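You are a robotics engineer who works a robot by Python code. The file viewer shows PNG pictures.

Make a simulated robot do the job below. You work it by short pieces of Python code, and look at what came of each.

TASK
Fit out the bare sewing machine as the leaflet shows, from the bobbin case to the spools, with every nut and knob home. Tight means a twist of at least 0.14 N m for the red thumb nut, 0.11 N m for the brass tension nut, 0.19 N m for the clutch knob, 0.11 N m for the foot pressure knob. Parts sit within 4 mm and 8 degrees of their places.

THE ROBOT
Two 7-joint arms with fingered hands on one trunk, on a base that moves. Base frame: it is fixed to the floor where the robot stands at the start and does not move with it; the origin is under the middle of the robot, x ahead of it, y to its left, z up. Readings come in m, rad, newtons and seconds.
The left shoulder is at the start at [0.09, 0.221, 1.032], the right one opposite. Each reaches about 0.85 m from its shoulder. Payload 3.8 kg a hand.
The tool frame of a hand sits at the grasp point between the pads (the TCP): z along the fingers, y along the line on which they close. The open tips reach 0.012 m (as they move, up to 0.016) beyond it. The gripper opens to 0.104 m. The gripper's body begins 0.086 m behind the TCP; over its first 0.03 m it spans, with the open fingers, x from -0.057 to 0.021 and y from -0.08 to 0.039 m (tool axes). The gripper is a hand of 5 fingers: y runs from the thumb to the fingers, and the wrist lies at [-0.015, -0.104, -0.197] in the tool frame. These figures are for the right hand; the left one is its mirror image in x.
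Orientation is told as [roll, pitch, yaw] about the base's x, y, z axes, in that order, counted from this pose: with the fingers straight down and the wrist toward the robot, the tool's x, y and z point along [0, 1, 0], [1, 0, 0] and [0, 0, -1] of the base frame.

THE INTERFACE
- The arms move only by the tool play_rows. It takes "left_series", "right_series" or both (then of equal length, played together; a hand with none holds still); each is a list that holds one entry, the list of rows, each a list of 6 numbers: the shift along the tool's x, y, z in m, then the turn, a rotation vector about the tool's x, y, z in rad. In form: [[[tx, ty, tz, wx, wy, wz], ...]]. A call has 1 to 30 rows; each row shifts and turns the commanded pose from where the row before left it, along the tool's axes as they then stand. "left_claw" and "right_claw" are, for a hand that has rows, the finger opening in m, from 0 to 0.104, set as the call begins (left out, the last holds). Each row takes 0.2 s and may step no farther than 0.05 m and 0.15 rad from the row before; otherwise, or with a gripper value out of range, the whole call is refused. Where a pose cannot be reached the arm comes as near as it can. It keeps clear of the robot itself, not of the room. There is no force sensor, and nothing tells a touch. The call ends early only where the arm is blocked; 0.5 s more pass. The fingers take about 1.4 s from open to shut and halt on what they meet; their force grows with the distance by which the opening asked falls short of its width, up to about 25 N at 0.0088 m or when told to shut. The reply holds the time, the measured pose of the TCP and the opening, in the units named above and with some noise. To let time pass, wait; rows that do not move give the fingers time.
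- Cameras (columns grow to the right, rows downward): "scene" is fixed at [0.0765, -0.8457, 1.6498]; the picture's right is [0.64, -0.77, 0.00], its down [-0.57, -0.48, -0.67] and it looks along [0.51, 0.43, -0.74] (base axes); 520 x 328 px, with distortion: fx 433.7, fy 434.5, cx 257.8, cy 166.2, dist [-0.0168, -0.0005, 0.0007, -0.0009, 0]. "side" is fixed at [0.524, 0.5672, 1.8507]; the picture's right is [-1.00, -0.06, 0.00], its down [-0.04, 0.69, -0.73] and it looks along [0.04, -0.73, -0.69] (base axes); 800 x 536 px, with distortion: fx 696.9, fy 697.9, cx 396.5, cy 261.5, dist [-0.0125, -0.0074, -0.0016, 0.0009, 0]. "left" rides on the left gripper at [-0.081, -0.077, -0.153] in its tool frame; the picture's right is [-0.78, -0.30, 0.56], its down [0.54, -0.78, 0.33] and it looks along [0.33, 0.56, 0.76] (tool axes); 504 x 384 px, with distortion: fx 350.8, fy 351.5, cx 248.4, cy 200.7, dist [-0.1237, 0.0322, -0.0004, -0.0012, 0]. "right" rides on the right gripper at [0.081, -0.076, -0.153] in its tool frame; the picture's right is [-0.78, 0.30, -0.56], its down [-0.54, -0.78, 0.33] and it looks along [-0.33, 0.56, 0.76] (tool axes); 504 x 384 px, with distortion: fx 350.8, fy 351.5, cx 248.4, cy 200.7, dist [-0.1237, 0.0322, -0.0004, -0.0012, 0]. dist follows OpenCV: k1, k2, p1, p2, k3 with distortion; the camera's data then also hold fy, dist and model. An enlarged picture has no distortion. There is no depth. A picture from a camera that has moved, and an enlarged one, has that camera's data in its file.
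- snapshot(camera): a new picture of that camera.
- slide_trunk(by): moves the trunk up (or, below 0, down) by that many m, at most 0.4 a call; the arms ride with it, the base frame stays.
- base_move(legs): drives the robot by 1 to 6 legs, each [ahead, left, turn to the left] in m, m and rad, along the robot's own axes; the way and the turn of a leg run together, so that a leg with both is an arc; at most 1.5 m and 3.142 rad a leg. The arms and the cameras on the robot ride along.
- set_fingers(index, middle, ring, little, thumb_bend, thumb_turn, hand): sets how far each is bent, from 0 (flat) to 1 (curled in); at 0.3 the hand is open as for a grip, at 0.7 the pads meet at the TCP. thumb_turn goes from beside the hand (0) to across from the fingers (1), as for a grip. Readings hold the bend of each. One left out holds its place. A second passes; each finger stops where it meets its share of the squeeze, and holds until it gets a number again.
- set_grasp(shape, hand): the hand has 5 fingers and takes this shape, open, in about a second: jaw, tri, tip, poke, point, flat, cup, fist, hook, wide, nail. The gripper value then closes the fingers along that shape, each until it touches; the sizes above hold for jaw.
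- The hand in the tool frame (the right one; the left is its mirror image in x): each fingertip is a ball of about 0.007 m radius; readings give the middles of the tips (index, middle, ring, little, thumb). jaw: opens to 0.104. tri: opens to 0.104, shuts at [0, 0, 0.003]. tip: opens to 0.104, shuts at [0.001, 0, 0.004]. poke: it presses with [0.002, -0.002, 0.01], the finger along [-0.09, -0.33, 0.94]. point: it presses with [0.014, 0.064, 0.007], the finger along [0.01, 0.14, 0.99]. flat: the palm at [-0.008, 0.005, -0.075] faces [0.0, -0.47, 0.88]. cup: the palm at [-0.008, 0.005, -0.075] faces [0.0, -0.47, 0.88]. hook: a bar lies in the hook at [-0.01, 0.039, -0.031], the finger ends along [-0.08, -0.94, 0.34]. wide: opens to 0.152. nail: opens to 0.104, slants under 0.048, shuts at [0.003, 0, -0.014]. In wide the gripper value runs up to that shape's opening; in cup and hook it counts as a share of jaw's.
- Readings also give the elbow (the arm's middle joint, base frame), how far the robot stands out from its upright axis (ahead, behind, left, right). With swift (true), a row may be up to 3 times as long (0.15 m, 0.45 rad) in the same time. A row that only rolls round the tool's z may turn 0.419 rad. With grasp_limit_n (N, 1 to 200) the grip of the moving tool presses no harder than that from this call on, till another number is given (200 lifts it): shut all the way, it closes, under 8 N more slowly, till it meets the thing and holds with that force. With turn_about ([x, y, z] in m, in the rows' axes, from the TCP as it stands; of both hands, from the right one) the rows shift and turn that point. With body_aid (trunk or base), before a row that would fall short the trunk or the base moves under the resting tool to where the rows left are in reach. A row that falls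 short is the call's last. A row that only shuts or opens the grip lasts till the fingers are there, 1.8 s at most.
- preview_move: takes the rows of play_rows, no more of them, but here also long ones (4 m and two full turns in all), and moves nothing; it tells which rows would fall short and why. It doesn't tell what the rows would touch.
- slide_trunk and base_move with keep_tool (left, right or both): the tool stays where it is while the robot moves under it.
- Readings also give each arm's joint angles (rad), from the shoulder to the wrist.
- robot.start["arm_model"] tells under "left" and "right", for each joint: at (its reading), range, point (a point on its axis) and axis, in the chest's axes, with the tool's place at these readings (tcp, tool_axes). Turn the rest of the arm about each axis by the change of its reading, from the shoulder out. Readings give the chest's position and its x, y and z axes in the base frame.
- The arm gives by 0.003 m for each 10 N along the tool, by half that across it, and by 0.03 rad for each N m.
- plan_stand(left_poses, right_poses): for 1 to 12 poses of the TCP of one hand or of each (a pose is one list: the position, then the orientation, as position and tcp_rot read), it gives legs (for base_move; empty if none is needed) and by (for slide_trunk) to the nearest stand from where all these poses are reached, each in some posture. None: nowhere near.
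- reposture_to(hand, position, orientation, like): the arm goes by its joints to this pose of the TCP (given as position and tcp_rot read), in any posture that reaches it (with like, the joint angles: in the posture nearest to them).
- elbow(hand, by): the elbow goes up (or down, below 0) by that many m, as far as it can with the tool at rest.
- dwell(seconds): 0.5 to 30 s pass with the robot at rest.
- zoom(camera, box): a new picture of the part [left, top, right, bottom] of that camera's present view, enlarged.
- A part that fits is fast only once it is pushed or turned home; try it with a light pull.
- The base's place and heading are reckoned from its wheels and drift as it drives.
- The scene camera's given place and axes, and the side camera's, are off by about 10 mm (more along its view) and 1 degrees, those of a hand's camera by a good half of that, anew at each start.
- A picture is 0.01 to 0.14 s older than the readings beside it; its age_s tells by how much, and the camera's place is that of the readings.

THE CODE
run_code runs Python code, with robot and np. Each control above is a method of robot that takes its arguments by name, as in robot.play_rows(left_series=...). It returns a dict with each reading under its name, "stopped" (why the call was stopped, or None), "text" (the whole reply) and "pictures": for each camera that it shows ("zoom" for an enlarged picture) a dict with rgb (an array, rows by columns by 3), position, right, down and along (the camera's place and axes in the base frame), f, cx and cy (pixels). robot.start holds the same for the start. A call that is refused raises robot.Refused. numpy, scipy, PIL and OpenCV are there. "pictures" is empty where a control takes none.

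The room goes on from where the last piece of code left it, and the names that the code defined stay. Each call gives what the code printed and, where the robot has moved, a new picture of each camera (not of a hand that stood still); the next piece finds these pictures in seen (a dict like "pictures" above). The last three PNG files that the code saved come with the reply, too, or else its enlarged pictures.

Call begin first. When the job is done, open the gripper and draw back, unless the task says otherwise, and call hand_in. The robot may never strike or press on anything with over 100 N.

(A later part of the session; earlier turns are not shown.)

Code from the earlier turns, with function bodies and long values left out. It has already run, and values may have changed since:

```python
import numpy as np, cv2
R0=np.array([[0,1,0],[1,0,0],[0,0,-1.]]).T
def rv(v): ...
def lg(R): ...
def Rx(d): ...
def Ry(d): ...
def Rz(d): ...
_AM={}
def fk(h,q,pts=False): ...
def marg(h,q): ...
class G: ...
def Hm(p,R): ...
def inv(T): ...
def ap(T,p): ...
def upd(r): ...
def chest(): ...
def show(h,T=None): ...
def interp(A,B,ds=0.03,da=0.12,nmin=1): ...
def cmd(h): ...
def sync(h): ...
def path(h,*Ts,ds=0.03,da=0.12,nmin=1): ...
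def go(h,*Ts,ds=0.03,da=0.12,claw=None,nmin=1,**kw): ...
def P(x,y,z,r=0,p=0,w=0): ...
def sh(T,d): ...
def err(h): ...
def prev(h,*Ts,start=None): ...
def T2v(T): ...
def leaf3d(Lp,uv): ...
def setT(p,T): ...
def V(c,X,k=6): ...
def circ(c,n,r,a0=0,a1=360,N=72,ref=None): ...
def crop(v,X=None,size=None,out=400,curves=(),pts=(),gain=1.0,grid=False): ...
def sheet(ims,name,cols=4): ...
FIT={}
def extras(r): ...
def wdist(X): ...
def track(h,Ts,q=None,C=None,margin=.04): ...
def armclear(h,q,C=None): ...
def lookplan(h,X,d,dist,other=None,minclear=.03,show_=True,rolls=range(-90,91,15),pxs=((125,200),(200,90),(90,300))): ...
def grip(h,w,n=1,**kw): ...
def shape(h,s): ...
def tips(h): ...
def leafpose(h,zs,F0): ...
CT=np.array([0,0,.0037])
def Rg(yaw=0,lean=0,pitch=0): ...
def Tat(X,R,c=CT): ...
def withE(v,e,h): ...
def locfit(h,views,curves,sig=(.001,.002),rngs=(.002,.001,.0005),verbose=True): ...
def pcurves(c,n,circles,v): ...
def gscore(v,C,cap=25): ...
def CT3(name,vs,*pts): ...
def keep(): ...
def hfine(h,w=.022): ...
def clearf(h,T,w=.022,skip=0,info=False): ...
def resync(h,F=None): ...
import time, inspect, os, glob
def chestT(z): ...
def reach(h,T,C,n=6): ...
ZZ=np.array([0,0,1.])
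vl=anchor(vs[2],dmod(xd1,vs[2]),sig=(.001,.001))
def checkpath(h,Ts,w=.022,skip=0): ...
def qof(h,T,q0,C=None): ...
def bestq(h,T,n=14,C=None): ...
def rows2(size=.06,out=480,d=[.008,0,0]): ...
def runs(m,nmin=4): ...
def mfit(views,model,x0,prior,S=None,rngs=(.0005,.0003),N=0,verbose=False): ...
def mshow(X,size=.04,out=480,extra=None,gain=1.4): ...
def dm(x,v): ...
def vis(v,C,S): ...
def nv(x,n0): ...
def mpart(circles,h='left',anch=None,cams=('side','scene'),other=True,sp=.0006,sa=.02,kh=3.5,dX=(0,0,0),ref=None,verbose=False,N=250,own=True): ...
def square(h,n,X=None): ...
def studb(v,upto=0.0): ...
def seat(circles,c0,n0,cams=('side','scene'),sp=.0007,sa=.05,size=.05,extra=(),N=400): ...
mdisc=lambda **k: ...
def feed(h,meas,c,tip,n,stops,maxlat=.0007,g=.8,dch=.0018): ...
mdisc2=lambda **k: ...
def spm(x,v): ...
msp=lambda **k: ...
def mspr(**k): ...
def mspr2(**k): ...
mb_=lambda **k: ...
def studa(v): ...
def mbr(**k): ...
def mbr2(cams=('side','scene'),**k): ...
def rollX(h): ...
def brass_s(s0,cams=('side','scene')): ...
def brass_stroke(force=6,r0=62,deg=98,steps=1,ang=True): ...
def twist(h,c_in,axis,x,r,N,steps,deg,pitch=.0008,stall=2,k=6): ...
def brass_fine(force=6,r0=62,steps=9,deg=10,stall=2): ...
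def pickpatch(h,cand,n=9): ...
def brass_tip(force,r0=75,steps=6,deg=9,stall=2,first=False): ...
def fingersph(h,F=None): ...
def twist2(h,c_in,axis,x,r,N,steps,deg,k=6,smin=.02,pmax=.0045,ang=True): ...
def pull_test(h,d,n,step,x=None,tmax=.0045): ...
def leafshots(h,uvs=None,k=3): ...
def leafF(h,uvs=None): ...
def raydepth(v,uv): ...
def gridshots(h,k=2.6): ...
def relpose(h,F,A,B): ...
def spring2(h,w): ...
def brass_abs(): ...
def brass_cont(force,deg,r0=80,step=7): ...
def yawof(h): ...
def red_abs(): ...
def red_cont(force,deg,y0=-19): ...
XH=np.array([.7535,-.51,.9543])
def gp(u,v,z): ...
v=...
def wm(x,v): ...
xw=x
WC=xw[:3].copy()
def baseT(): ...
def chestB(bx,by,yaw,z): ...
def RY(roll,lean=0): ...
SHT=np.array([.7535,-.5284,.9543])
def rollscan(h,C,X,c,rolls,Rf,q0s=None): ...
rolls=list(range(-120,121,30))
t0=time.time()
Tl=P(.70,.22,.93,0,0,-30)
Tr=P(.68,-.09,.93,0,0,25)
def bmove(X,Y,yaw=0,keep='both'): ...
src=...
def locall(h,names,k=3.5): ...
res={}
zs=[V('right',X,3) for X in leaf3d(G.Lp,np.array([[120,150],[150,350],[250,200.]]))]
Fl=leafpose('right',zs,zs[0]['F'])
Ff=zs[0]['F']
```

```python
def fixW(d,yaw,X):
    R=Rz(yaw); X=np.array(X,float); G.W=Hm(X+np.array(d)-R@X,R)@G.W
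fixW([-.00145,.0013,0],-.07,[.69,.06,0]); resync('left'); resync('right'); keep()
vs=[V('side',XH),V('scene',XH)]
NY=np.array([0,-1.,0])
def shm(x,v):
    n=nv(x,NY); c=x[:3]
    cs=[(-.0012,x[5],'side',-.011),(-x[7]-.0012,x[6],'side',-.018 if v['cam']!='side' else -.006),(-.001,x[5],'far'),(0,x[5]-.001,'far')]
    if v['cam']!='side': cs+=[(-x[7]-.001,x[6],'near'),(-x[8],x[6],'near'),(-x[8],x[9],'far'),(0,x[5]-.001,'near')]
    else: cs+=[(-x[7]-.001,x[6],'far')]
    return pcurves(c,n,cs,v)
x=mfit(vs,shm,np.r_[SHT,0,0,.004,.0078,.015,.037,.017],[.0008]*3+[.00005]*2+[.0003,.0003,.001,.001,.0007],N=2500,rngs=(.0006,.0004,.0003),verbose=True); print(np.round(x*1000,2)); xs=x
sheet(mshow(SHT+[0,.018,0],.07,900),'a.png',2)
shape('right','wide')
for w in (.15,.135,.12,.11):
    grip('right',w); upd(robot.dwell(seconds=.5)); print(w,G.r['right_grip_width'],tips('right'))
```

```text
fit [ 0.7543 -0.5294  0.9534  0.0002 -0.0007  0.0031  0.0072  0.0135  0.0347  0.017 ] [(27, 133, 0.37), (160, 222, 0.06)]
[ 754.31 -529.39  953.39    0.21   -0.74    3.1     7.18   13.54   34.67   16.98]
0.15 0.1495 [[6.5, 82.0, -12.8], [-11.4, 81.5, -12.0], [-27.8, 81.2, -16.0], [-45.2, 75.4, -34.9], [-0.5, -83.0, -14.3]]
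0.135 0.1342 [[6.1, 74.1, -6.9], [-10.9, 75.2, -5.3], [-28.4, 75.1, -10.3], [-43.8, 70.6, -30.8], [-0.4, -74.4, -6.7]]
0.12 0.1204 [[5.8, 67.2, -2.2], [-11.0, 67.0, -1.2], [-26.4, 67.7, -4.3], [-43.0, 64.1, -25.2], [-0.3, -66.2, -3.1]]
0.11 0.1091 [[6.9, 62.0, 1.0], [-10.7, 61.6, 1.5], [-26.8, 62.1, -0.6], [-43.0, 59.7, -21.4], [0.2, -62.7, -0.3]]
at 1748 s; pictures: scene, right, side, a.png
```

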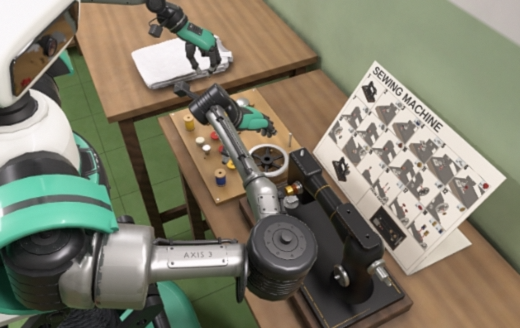

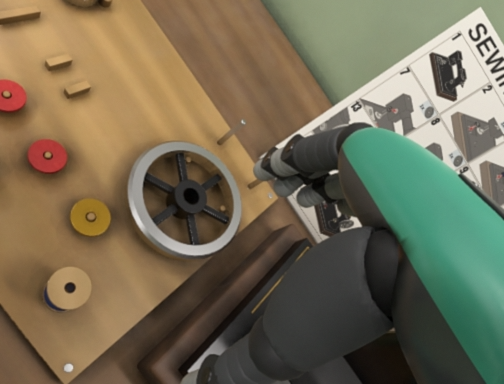

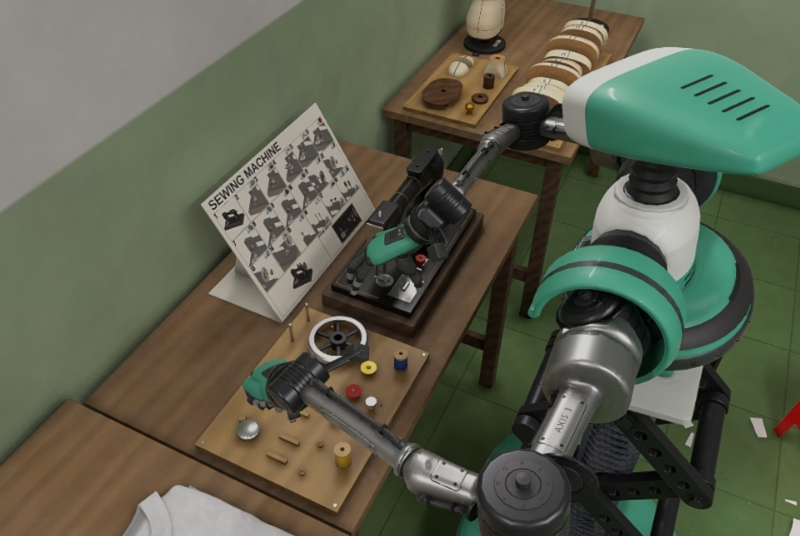

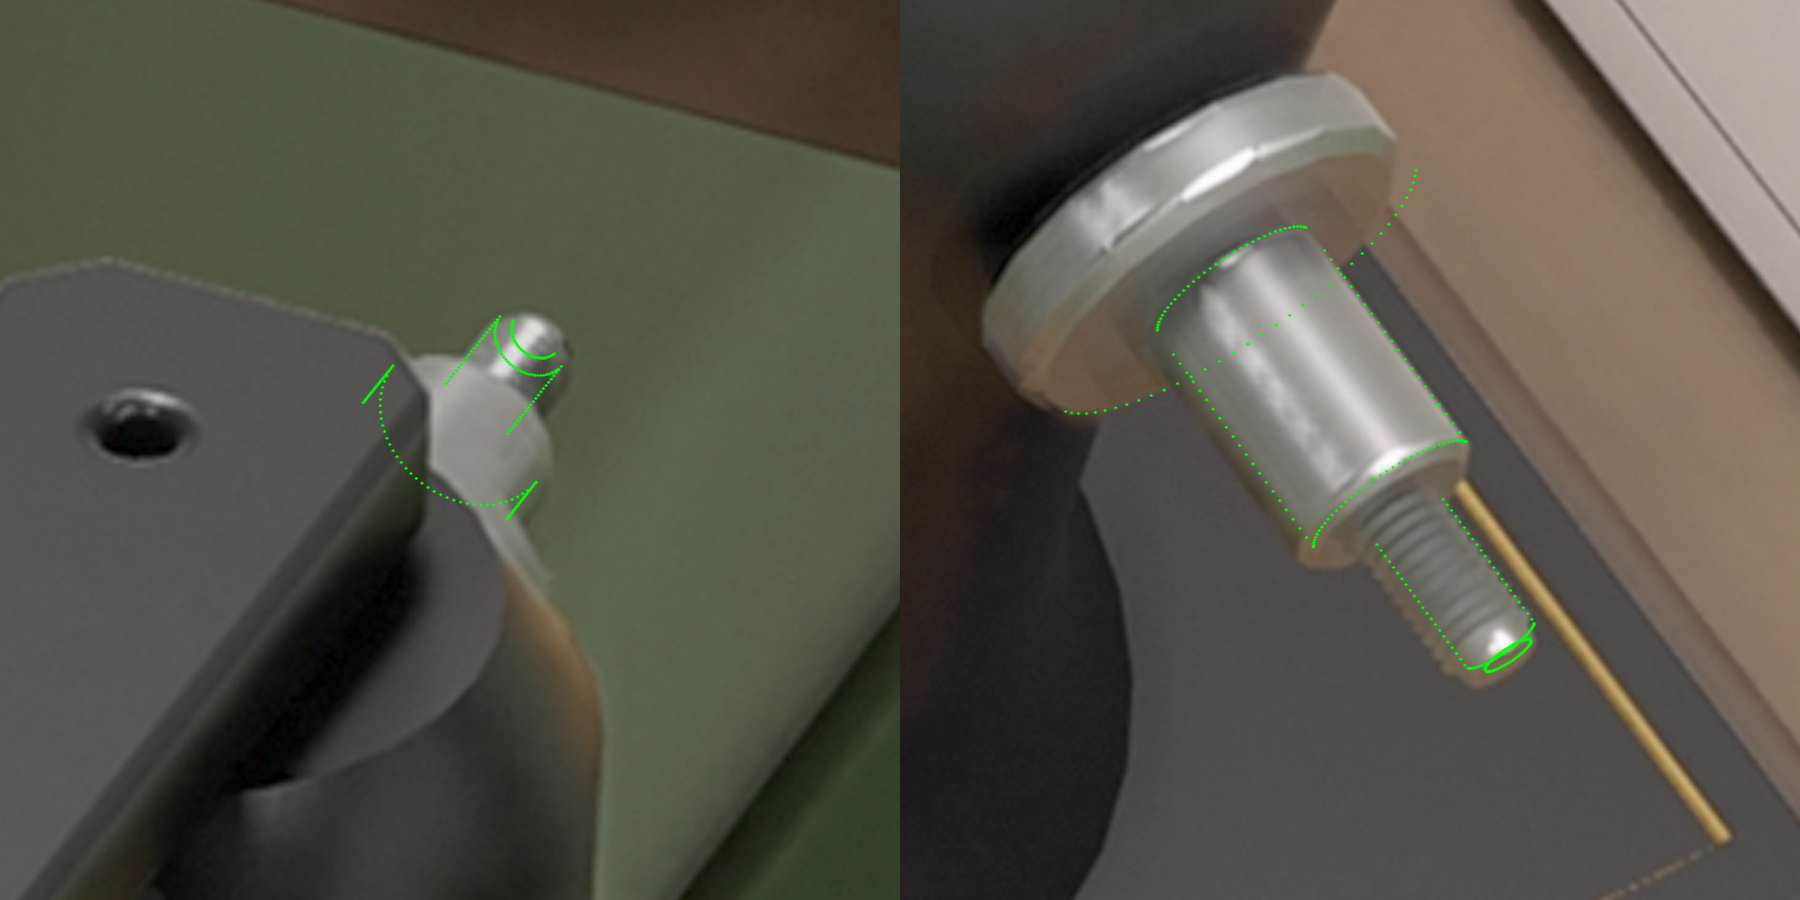

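```python
CW=np.array([-.006,0,-.001-.008])   # wheel top centre in the tool frame
def wheelpts(T):
    return np.vstack([ap(T,circ(CW+[0,0,dz],[0,0,1],r,N=24)) for dz,r in ((0,.06),(.016,.06),(.022,.017))])
bx=G.box; G.boxw=[b for b in bx if not(abs(b[0][0]-.705)<1e-6 and abs(b[0][1]+.102)<1e-6)]
def widesph(w=.12):
    S=list(hfine('right')[62:]); y=w/2+.007; z=-.002-(w-.12)*.33
    for x,dz in((.006,0),(-.011,0),(-.027,-.003),(-.043,-.022)):
        for t in np.linspace(0,1,3): S.append([x,y+.002*t,z+dz-.03*t,.0095])
        for t in np.linspace(0,1,5): S.append([x,(y+.002)*(1-t)+.031*t,(z+dz-.03)*(1-t)-.083*t,.0105])
    for t in np.linspace(0,1,3): S.append([0,-y-.002*t,z-.03*t,.0105])
    for t in np.linspace(0,1,5): S.append([.005*t,-(y+.002)*(1-t)-.03*t,(z-.03)*(1-t)-.085*t,.012+.005*t])
    return np.array(S)
def clearw(T,w=.12):
    S=widesph(w); d=wdist(ap(T,S[:,:3]))-S[:,3]; i=np.argmin(d); return round(float(d[i]),4),np.round(S[i,:3]*1000).astype(int).tolist()
G.box=G.boxw
for yaw in (45,55,65): print(yaw,clearw(Tat(WC,Rg(yaw),CW),.135),clearw(Tat(WC+[0,0,.03],Rg(yaw),CW),.135))
def wpath(yaw,roll):
    return [Tat(WC,Rg(yaw),CW),Tat(WC+[0,0,.10],Rg(yaw),CW),Tat([.73,-.06,1.06],Rg(yaw-15),CW),Tat([.73,-.35,1.07],Rx(25)@Rg(10),CW),Tat([.74,-.56,1.07],Rx(60)@Rg(0),CW),Tat([.7535,-.59,1.0],RY(roll),CW),Tat([.7535,-.575,.9543],RY(roll),CW),Tat([.7535,-.515,.9543],RY(roll),CW)]
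for z in (1.17,1.11,1.06):
  C=chestT(z)
  for yaw in (50,):
    for roll in (-20,0,20):
        Ws=wpath(yaw,roll); pp=interp(cmd('right'),Ws[1])+interp(Ws[1],Ws[0]); n0=len(pp)
        for a,b in zip(Ws,Ws[1:]): pp+=interp(a,b)
        qs=track('right',pp,C=C)
        if qs is None: print(z,yaw,roll,None); continue
        print(z,yaw,roll,'marg',round(min(marg('right',q) for q in qs),2),round(marg('right',qs[-1]),2),'arm',round(min(armclear('right',q,C) for q in qs),3),'wheel',round(min(wdist(wheelpts(T)).min() for T in pp[n0+3:-3]),3),'hand',min(clearw(T) for T in pp[n0+2:]),np.round(qs[n0],2),np.round(qs[-1],2))
G.box=bx
```

```text
45 (-0.0041, [-43, 75, -29]) (0.0073, [-27, 75, -10])
55 (0.0019, [6, 75, -7]) (0.0138, [-43, 75, -29])
65 (-0.0015, [-15, -104, -197]) (0.0074, [-15, -104, -197])
1.17 50 -20 marg 0.04 0.04 arm 0.017 wheel 0.025 hand (0.0251, [6, 67, -2]) [ 1.34  0.23 -1.58  1.4   0.99 -0.83  0.44] [ 0.35  0.91 -0.21  1.14  2.82 -1.24 -0.58]
1.17 50 0 marg 0.04 0.05 arm 0.017 wheel 0.025 hand (0.0301, [0, -67, -2]) [ 1.34  0.23 -1.58  1.4   0.99 -0.83  0.44] [ 0.29  1.08 -0.29  1.28  2.82 -1.07 -0.25]
1.17 50 20 marg 0.04 0.04 arm 0.017 wheel 0.025 hand (0.0241, [-27, 67, -5]) [ 1.34  0.23 -1.58  1.4   0.99 -0.83  0.44] [ 0.43  1.26 -0.54  1.35  2.82 -0.99  0.1 ]
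1.11 50 -20 None
1.11 50 0 None
1.11 50 20 marg 0.04 0.05 arm 0.01 wheel 0.025 hand (0.0241, [-27, 67, -5]) [ 1.46  0.28 -1.48  1.57  0.99 -0.99  0.49] [ 0.14  1.37 -0.11  1.53  2.81 -0.96  0.23]
1.06 50 -20 None
1.06 50 0 None
1.06 50 20 None
at 1748 s; pictures: none, as the robot has not moved
```

```python
G.box=[b for b in G.box if not(abs(b[0][0]-.78)<1e-6 and abs(b[0][1]-.033)<1e-6) and not (abs(b[0][0]-.848)<1e-6)]
G.box+=[((.849,-.014,0),(.855,-.008,.826)),((.849,-.073,0),(.855,-.067,.826))]
bx=G.box; G.boxw=[b for b in bx if not(abs(b[0][0]-.705)<1e-6 and abs(b[0][1]+.102)<1e-6)]; G.box=G.boxw
for yaw in (-60,-50,-40,45,50,55,60): print(yaw,clearw(Tat(WC,Rg(yaw),CW),.135))
def elb(h,q,C): return ap(C,fk(h,q,True)[2][3])
for z in (1.17,1.08):
    C=chestT(z)
    for nm,T in [('pick50',Tat(WC,Rg(50),CW)),('pick-50',Tat(WC,Rg(-50),CW))]+[(f'roll{r}',Tat([.7535,-.54,.9543],RY(r),CW)) for r in (-30,0,30,60)]:
        qs=bestq('right',T,24,C); qs=[q for q in qs if armclear('right',q,C)>.02]
        for sg in (-1,1):
            qq=[q for q in qs if q[5]*sg>0]
            if qq: print(z,nm,np.round(qq[0],2),round(marg('right',qq[0]),2),np.round(elb('right',qq[0],C),2))
G.box=bx
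```

```text
-60 (0.0093, [0, -75, -7])
-50 (0.0093, [0, -75, -7])
-40 (0.0072, [0, -75, -7])
45 (-0.0023, [-43, 75, -29])
50 (-0.0005, [-43, 75, -29])
55 (0.0034, [-43, 75, -29])
60 (0.0033, [-15, -104, -197])
1.17 roll-30 [ 0.48  0.61  0.23  0.91  2.35 -1.55 -0.55] 0.46 [ 0.39 -0.55  0.95]
1.17 roll-30 [ 0.58  0.99 -0.6   0.91  0.    1.42  2.28] 0.59 [ 0.38 -0.62  1.02]
1.17 roll0 [ 0.41  0.52  0.47  1.18  1.87 -1.51  0.11] 0.49 [ 0.38 -0.54  0.94]
1.17 roll0 [ 0.55  1.23 -0.73  1.18 -0.01  1.12  2.73] 0.27 [ 0.35 -0.65  1.07]
1.17 roll30 [ 0.38  0.72  0.28  1.26  1.83 -1.47  0.65] 0.54 [ 0.37 -0.58  0.97]
1.17 roll30 [ 0.35  0.81  0.18  1.26 -1.19  1.39 -2.52] 0.48 [ 0.36 -0.6   0.98]
1.17 roll60 [ 0.6   1.06 -0.29  1.17  2.08 -1.46  1.04] 0.54 [ 0.38 -0.63  1.05]
1.17 roll60 [ 0.99  1.27 -1.01  1.17 -0.65  1.29 -2.25] 0.72 [ 0.38 -0.65  1.11]
1.08 pick-50 [ 1.56 -0.25 -1.55  1.08  0.78 -1.9   2.12] 0.11 [ 0.58 -0.28  1.  ]
1.08 pick-50 [ 1.52 -0.25 -1.5   1.08 -2.42  1.92 -1.05] 0.09 [ 0.58 -0.28  1.  ]
1.08 roll-30 [ 0.56  0.43  0.62  1.33  2.04 -1.59 -0.14] 0.41 [ 0.42 -0.52  0.83]
1.08 roll-30 [ 0.66  1.38 -0.76  1.33  0.37  1.27  2.21] 0.74 [ 0.37 -0.66  1.01]
1.08 roll0 [ 0.32  0.76  0.43  1.49  2.16 -1.32  0.31] 0.68 [ 0.36 -0.59  0.87]
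1.08 roll0 [-0.43  2.14 -0.28  1.49  1.04  1.36  2.29] 0.43 [ 0.43 -0.63  1.17]
1.08 roll30 [ 0.38  0.86  0.39  1.51  1.95 -1.46  0.88] 0.54 [ 0.37 -0.61  0.89]
1.08 roll30 [ 0.25  1.07  0.27  1.51 -0.93  1.28 -2.36] 0.64 [ 0.35 -0.64  0.94]
1.08 roll60 [ 0.63  1.32 -0.24  1.4   2.3  -1.43  1.18] 0.56 [ 0.37 -0.66  1.01]
1.08 roll60 [ 1.16  1.46 -0.95  1.4  -0.62  1.32 -2.08] 0.68 [ 0.37 -0.67  1.05]
at 1748 s; pictures: none, as the robot has not moved
```

```python
grip('right',.12)
Ws=wpath(55,10)
G.box=G.boxw
pp=path('right',Ws[2],Ws[3],Ws[4],Ws[5],Ws[6]); print(min(clearw(T) for T in pp)); G.box=bx
print(prev('right',*[pp[int(round(i))] for i in np.linspace(0,len(pp)-1,min(30,len(pp)))])[:300])
for T in Ws[2:7]:
    go('right',T,ds=.025,da=.1); q=np.array(G.r['right_joint angles']); print(np.round(q,2),round(marg('right',q),2),round(armclear('right',q),3),np.round(ap(G.W,G.r['right_elbow']),2))
```

```text
(0.0581, [0, -67, -2])
every row is in reach
right fingertips at the last pose, as now bent (base frame): [[0.544, -0.839, 0.954], [0.543, -0.838, 0.937], [0.54, -0.84, 0.921], [0.527, -0.857, 0.905], [0.422, -0.79, 0.971]]
[ 1.64  0.29 -1.3   1.7   1.16 -1.33  0.69] 0.67 0.166 [ 0.57 -0.44  1.16]
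[ 1.32  1.31 -0.98  2.13  1.48 -1.    0.79] 0.39 0.203 [ 0.38 -0.66  1.15]
[ 1.09  1.59 -1.01  1.52  2.68 -0.96 -0.08] 0.19 0.243 [ 0.31 -0.68  1.17]
[ 0.51  1.23 -0.46  1.1   2.84 -1.22 -0.02] 0.03 0.111 [ 0.35 -0.65  1.08]
[ 0.42  1.1  -0.33  1.07  2.7  -1.23 -0.04] 0.16 0.107 [ 0.35 -0.64  1.04]
at 1759 s; pictures: scene, right, side
```

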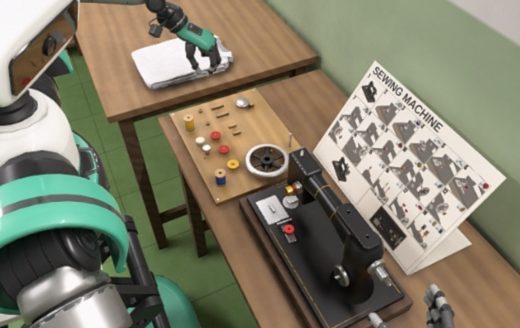

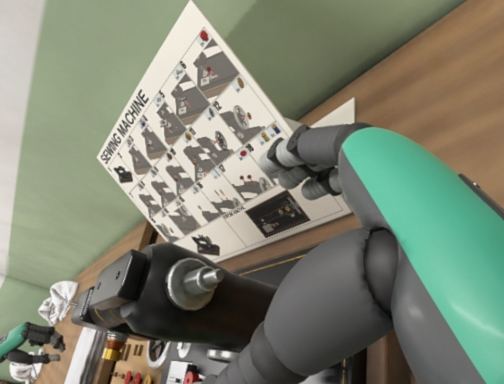

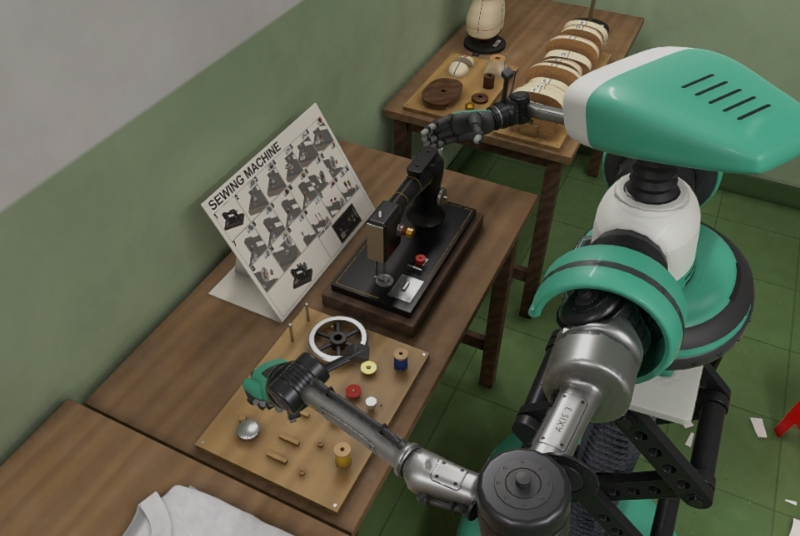

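```python
def elbow(h,by):
    r=upd(robot.elbow(hand=h,by=by)); upd(robot.dwell(seconds=.5)); q=np.array(G.r[h+'_joint angles']); print('elbow',r['stopped'],extras(r),np.round(q,2),round(marg(h,q),2),np.round(ap(G.W,G.r[h+'_elbow']),2),err(h))
elbow('right',-.08)
grip('left',.012)
Tin=Ws[7]; XG=SHT+[0,.012,0]; cands=[]
for d,dist in (([.8,-.25,-.5],.3),([.9,-.2,-.3],.3),([.5,-.3,-.8],.3),([.9,-.4,-.1],.3),([.1,-.4,-.9],.28)):
    print(d,end=' '); cands.append(lookplan('left',XG,d,dist,other=Tin,minclear=.035,rolls=range(-120,121,20)))
```

```text
elbow None {} [ 0.44  0.66  0.38  1.07  1.9  -1.53  0.22] 0.48 [ 0.38 -0.57  0.96] (array([-2.3, -0.2, -0. ]), array([-0.16,  0.03, -0.1 ]))
[0.8, -0.25, -0.5] look [0.065 0.094 0.175 0.244] (20, (90, 300)) left p=[ 0.6972 -0.4422  1.0703] rpy=[  4.1 -48.  -29.9] 
[0.9, -0.2, -0.3] look [0.048 0.078 0.143 0.192] (0, (200, 90)) left p=[ 0.6299 -0.4211  0.9363] rpy=[ -7.4 -26.  -10.3] 
[0.5, -0.3, -0.8] look [0.066 0.098 0.188 0.262] (20, (90, 300)) left p=[ 0.7564 -0.4388  1.0811] rpy=[-11.2 -25.4 -23.6] 
[0.9, -0.4, -0.1] look [0.038 0.086 0.123 0.33 ] (-40, (200, 90)) left p=[ 0.6304 -0.4556  0.878 ] rpy=[-56.6 -23.7   9.6] 
[0.1, -0.4, -0.9] look [0.042 0.082 0.153 0.159] (20, (90, 300)) left p=[ 0.8158 -0.439   1.0418] rpy=[-26.2  -4.8 -24.2]
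at 1762 s; pictures: scene, side
```

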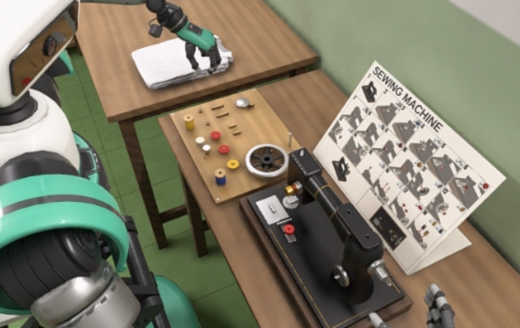

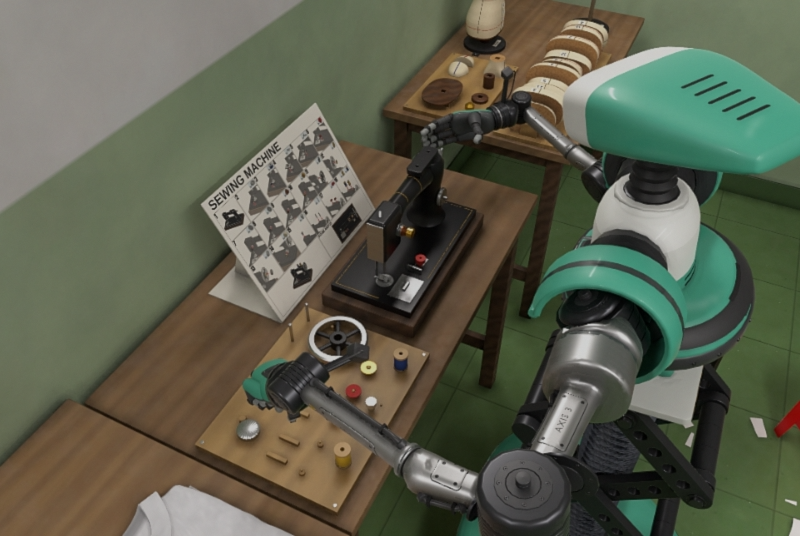

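```python
resync('right')
XG=SHT+[0,.018,0]
vs=[V('side',XG),V('scene',XG),V('right',XG,4)]
def shm(x,v):
    n=nv(x,NY); c=x[:3]
    if v['cam']=='side': cs=[(-.0012,x[5],'side',-.008),(-.001,x[5],'near'),(-x[7]-.001,x[6],'near')]
    else: cs=[(-.0012,x[5],'side',-.011),(-x[7]-.0012,x[6],'side',-.018),(-.001,x[5],'far'),(0,x[5]-.001),(-x[7]-.001,x[6],'near'),(-x[8],x[6],'near'),(-x[8],x[9],'far'),(-x[7]-.001,x[6],'far')]
    return pcurves(c,n,cs,v)
x0=np.r_[.7532,-.5288,.9535,0,0,.0039,.0079,.014,.036,.0168]
sheet([crop(v,XG,.06,650,[np.vstack(shm(x0,v)).repeat(2,0)],gain=1.5) for v in vs]+[crop(v,XG,.06,650,gain=1.5) for v in vs],'a.png',3)
```

```text
at 1762 s; pictures: a.png
```

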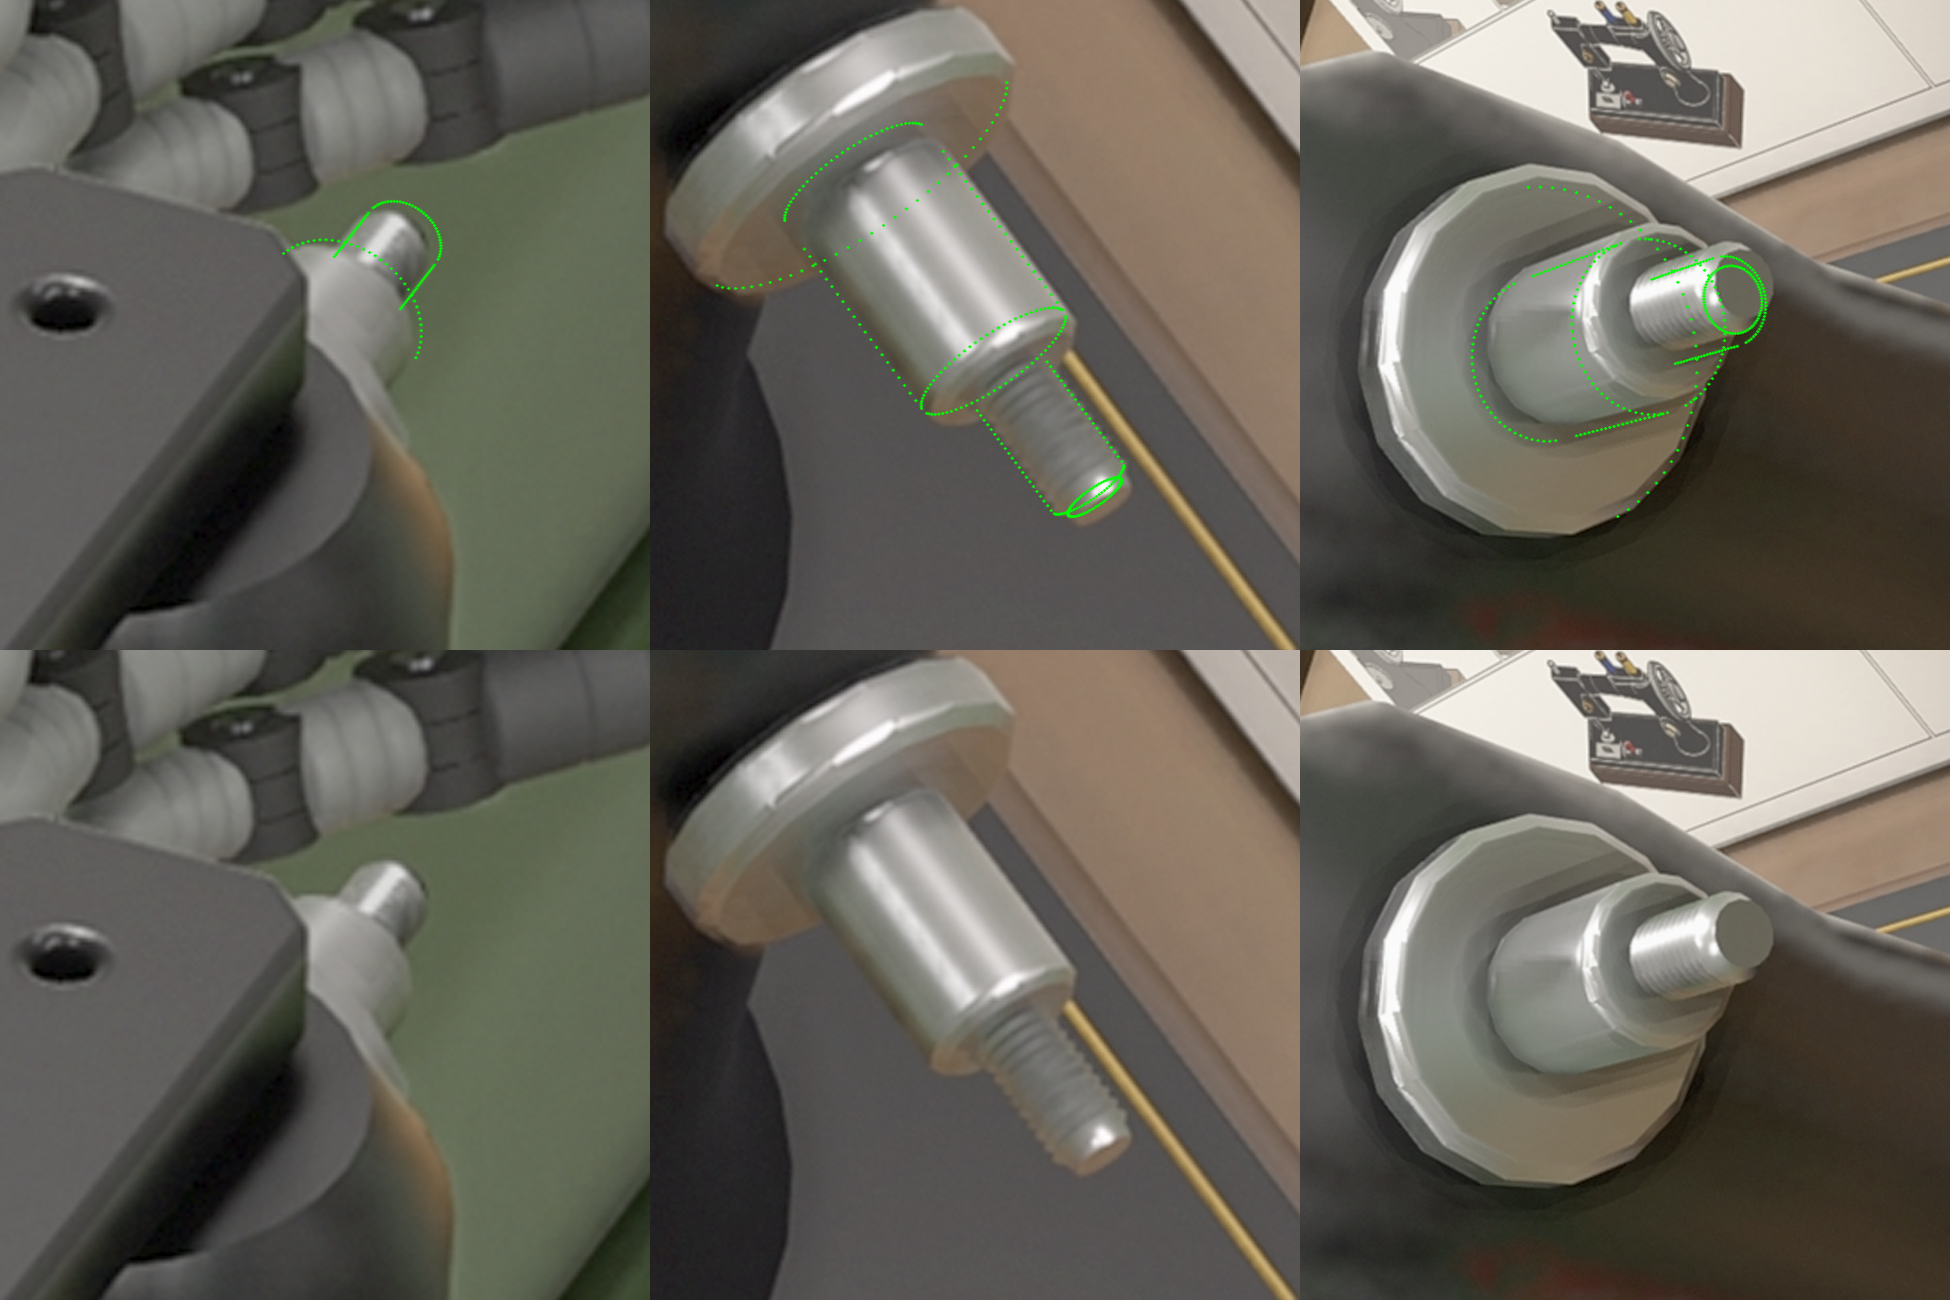

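```python
def leaffix(h,uvs=((350,300),(750,300),(900,450),(550,450)),k=3):
    zs=[V(h,X,k) for X in leaf3d(G.Lp,np.array(uvs,float))]; Ff=zs[0]['F']; Fl=leafpose(h,zs,Ff)
    e=np.r_[Fl[:3,3]-Ff[:3,3],lg(Fl[:3,:3]@Ff[:3,:3].T)]; print('leaf',np.round(e[:3]*1000,2),np.round(np.degrees(e[3:]),3)); return Fl
Fl=leaffix('right'); vr=setT(vs[2],Fl@G.MC['right']); vr['F']=Fl; vr.pop('_crop',None)
u0,v0,s=vs[2]['_crop']; vr['_crop']=vs[2]['_crop']
X=CT3('tip',[vs[1],vr],(450,505),(442,280))
x0=np.r_[X,0,0,.0039,.0078,.0135,.0348,.0168]
x=mfit([vs[0],vs[1],vr],shm,x0,[.0003]*3+[.00005]*2+[.0001,.0001,.0004,.0004,.0004],N=1500,rngs=(.0004,.0003),verbose=True); print(np.round(x*1000,2)); xs=x
sheet(mshow(XG,.06,650),'a.png',3)
```

```text
leaf [-0.59 -0.47 -1.22] [-0.058 -0.06  -0.041]
tip      [ 0.7544 -0.5291  0.9515] [0.2 0.2]
  fit [ 0.7543 -0.5293  0.9515  0.0001 -0.0002  0.0039  0.008   0.0138  0.034   0.0166] [(37, 106, 0.24), (154, 273, 0.11), (247, 306, 0.03)]
[ 754.34 -529.26  951.49    0.08   -0.22    3.95    7.96   13.79   34.03   16.58]
at 1762 s; pictures: a.png
```

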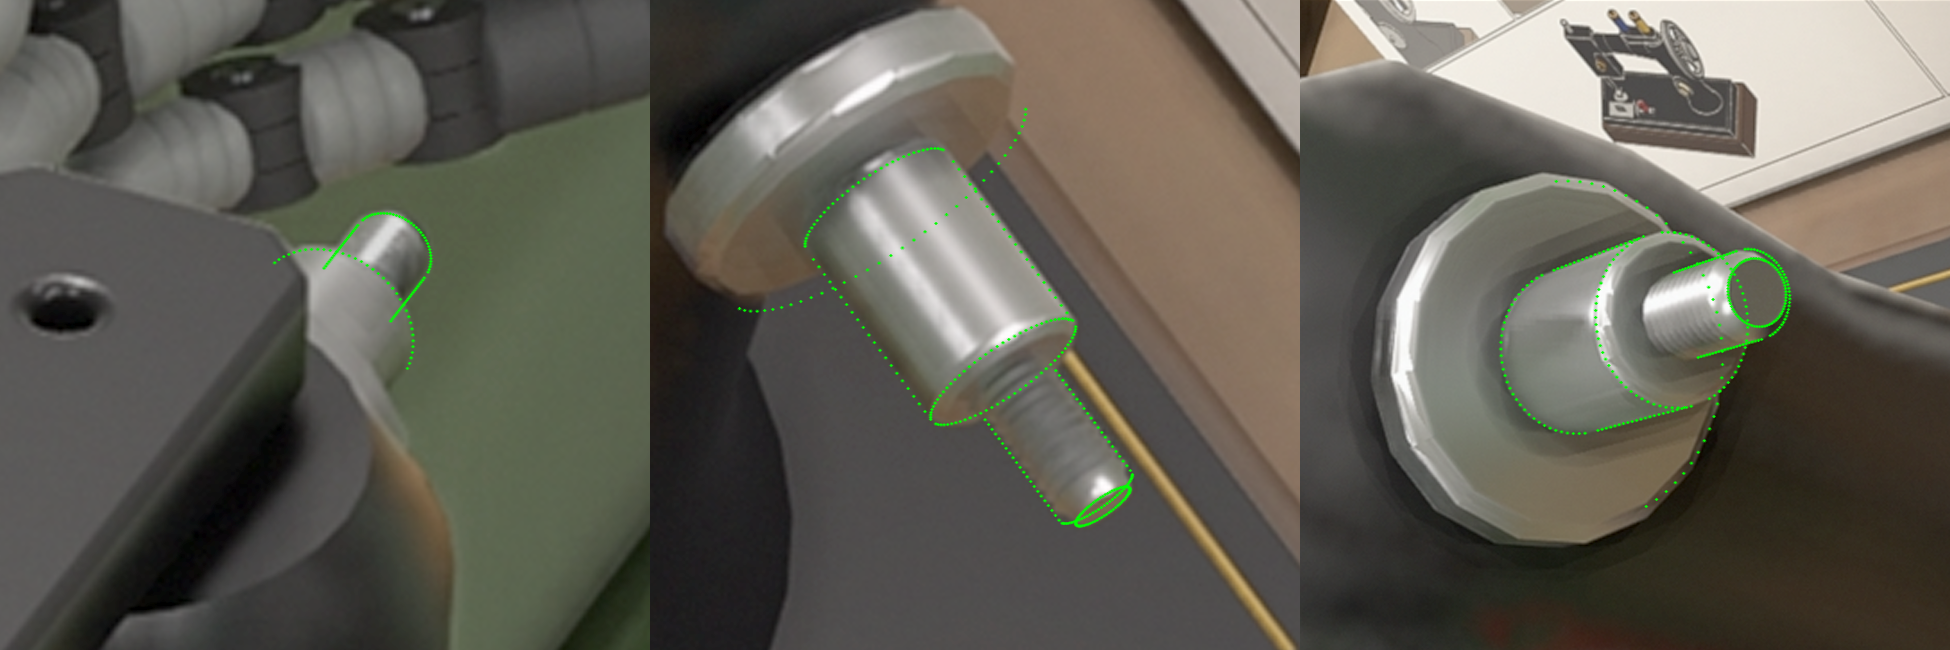

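```python
SHT=xs[:3].copy(); XG=SHT+[0,.018,0]
cands=[]
for d,dist in (([.95,-.05,-.3],.3),([.9,-.1,-.45],.3),([.95,-.15,-.1],.32),([.7,-.1,-.7],.3)):
    print(d,end=' '); cands.append(lookplan('left',SHT+[0,.01,0],d,dist,other=Tin,minclear=.03,rolls=range(-120,121,20)))
```

```text
[0.95, -0.05, -0.3] no look pose
[0.9, -0.1, -0.45] look [0.074 0.083 0.182 0.058] (20, (90, 300)) left p=[ 0.6789 -0.4685  1.0691] rpy=[ 19.4 -48.9 -35.3] 
[0.95, -0.15, -0.1] look [0.067 0.091 0.136 0.155] (-20, (200, 90)) left p=[ 0.6073 -0.45    0.8897] rpy=[-28.8 -35.2   7.8] 
[0.7, -0.1, -0.7] look [0.073 0.093 0.192 0.059] (20, (90, 300)) left p=[ 0.7199 -0.468   1.0868] rpy=[  6.6 -33.1 -26.7]
at 1762 s; pictures: none, as the robot has not moved
```

```python
Tobs=lookplan('left',SHT+[0,.008,0],[.93,-.27,-.15],.28,other=Tin,minclear=.03,rolls=range(-120,121,10))
Tw=P(.64,-.15,.96,-10,-15,-10)
assert checkpath('left',[Tw,Tobs]); go('left',Tw,Tobs); print(show('left'))
Fl=leaffix('left',((350,600),(750,600),(900,450),(550,450),(900,250)))
v=V('left',XG,6); vl=setT(v,Fl@G.MC['left']); vl['F']=Fl
def shm2(x,v):
    if v['cam']!='left': return shm(x,v)
    return pcurves(x[:3],nv(x,NY),[(-.0012,x[5],'side',-.009),(-x[7]-.0012,x[6],'side',-.012),(-.001,x[5],'near'),(0,x[5]-.001,'near'),(-x[7]-.001,x[6],'near')],v)
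sheet([crop(vl,XG,.06,800,[np.vstack(shm2(xs,vl)).repeat(2,0)],gain=1.5),crop(vl,XG,.06,800,gain=1.5)],'a.png',3)
```

```text
look [0.03  0.065 0.129 0.25 ] (-20, (200, 90)) left p=[ 0.6505 -0.449   0.8888] rpy=[-31.9 -31.4   2.8] 
no track
Traceback (most recent call last):
  File "code197", line 3, in <module>
    assert checkpath('left',[Tw,Tobs]); go('left',Tw,Tobs); print(show('left'))
           ~~~~~~~~~^^^^^^^^^^^^^^^^^^
AssertionError
at 1762 s; pictures: none, as the robot has not moved
```

```python
print(show('left'))
for Tw in ([],[P(.66,-.05,.96,-10,-15,-20)],[P(.64,-.2,.96,-20,-25,-10)],[P(.66,.0,.96,0,-10,-30),P(.63,-.3,.95,-25,-30,-10)]): checkpath('left',Tw+[Tobs])
for q in bestq('left',Tobs)[:5]: print(np.round(q,2),round(marg('left',q),2),np.round(elb('left',q,chest()),2))
```

```text
left p=[0.6998 0.2197 0.9281] rpy=[  0.1  -0.2 -30.3] w=0.0106 q=[ 1.07  1.64 -1.1   1.93  1.75 -0.79 -0.32]
marg 0.13 clear (0.0043, [-3, 28, -10]) arm 0.12 hh 0.115 [ 0.73 -0.15 -1.46  1.55 -0.61 -1.22  1.76]
no track
no track
no track
[ 0.77 -0.15 -1.49  1.55 -0.59 -1.24  1.79] 0.25 [ 0.46 -0.01  0.94]
[ 0.35 -0.25 -1.18  1.55 -0.88 -0.99  1.48] 0.15 [ 0.36 -0.04  0.9 ]
[ 0.19 -0.32 -1.07  1.55 -0.98 -0.87  1.37] 0.08 [ 0.32 -0.06  0.9 ]
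[ 0.12 -0.36 -1.02  1.55 -1.03 -0.81  1.32] 0.04 [ 0.3  -0.07  0.9 ]
[ 0.12 -0.36 -1.02  1.55 -1.03 -0.81  1.32] 0.04 [ 0.3  -0.07  0.9 ]
at 1762 s; pictures: none, as the robot has not moved
```

```python
Tw=sh(Tobs,[-.03,.02,0.0])
assert checkpath('left',[Tw,Tobs])
pp=path('left',Tw,Tobs); assert min(clearf('left',T) for T in pp)>.015
go('left',Tw,Tobs); print(show('left'))
Fl=leaffix('left',((350,600),(750,600),(900,450),(550,450),(900,250)))
v=V('left',XG,6); vl=setT(v,Fl@G.MC['left']); vl['F']=Fl
def shm2(x,v):
    if v['cam']!='left': return shm(x,v)
    return pcurves(x[:3],nv(x,NY),[(-.0012,x[5],'side',-.009),(-x[7]-.0012,x[6],'side',-.012),(-.001,x[5],'near'),(0,x[5]-.001,'near'),(-x[7]-.001,x[6],'near')],v)
sheet([crop(vl,XG,.06,800,[np.vstack(shm2(xs,vl)).repeat(2,0)],gain=1.5),crop(vl,XG,.06,800,gain=1.5)],'a.png',3)
```

```text
marg 0.08 clear (0.0279, [-3, 28, -10]) arm 0.118 hh 0.115 [ 0.73 -0.15 -1.46  1.55 -0.62 -1.22  1.76]
left p=[ 0.6492 -0.4487  0.8874] rpy=[-31.6 -31.    2.5] w=0.0106 q=[ 0.8  -0.14 -1.51  1.56 -0.55 -1.26  1.81]
Traceback (most recent call last):
  File "code199", line 5, in <module>
    Fl=leaffix('left',((350,600),(750,600),(900,450),(550,450),(900,250)))
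  File "code195", line 3, in leaffix
    e=np.r_[Fl[:3,3]-Ff[:3,3],lg(Fl[:3,:3]@Ff[:3,:3].T)]; print('leaf',np.round(e[:3]*1000,2),np.round(np.degrees(e[3:]),3)); return Fl
            ~~^^^^^^
TypeError: 'NoneType' object is not subscriptable
at 1767 s; pictures: scene, left, side, 3940_zoom.png, 3941_zoom.png, 3942_zoom.png
```

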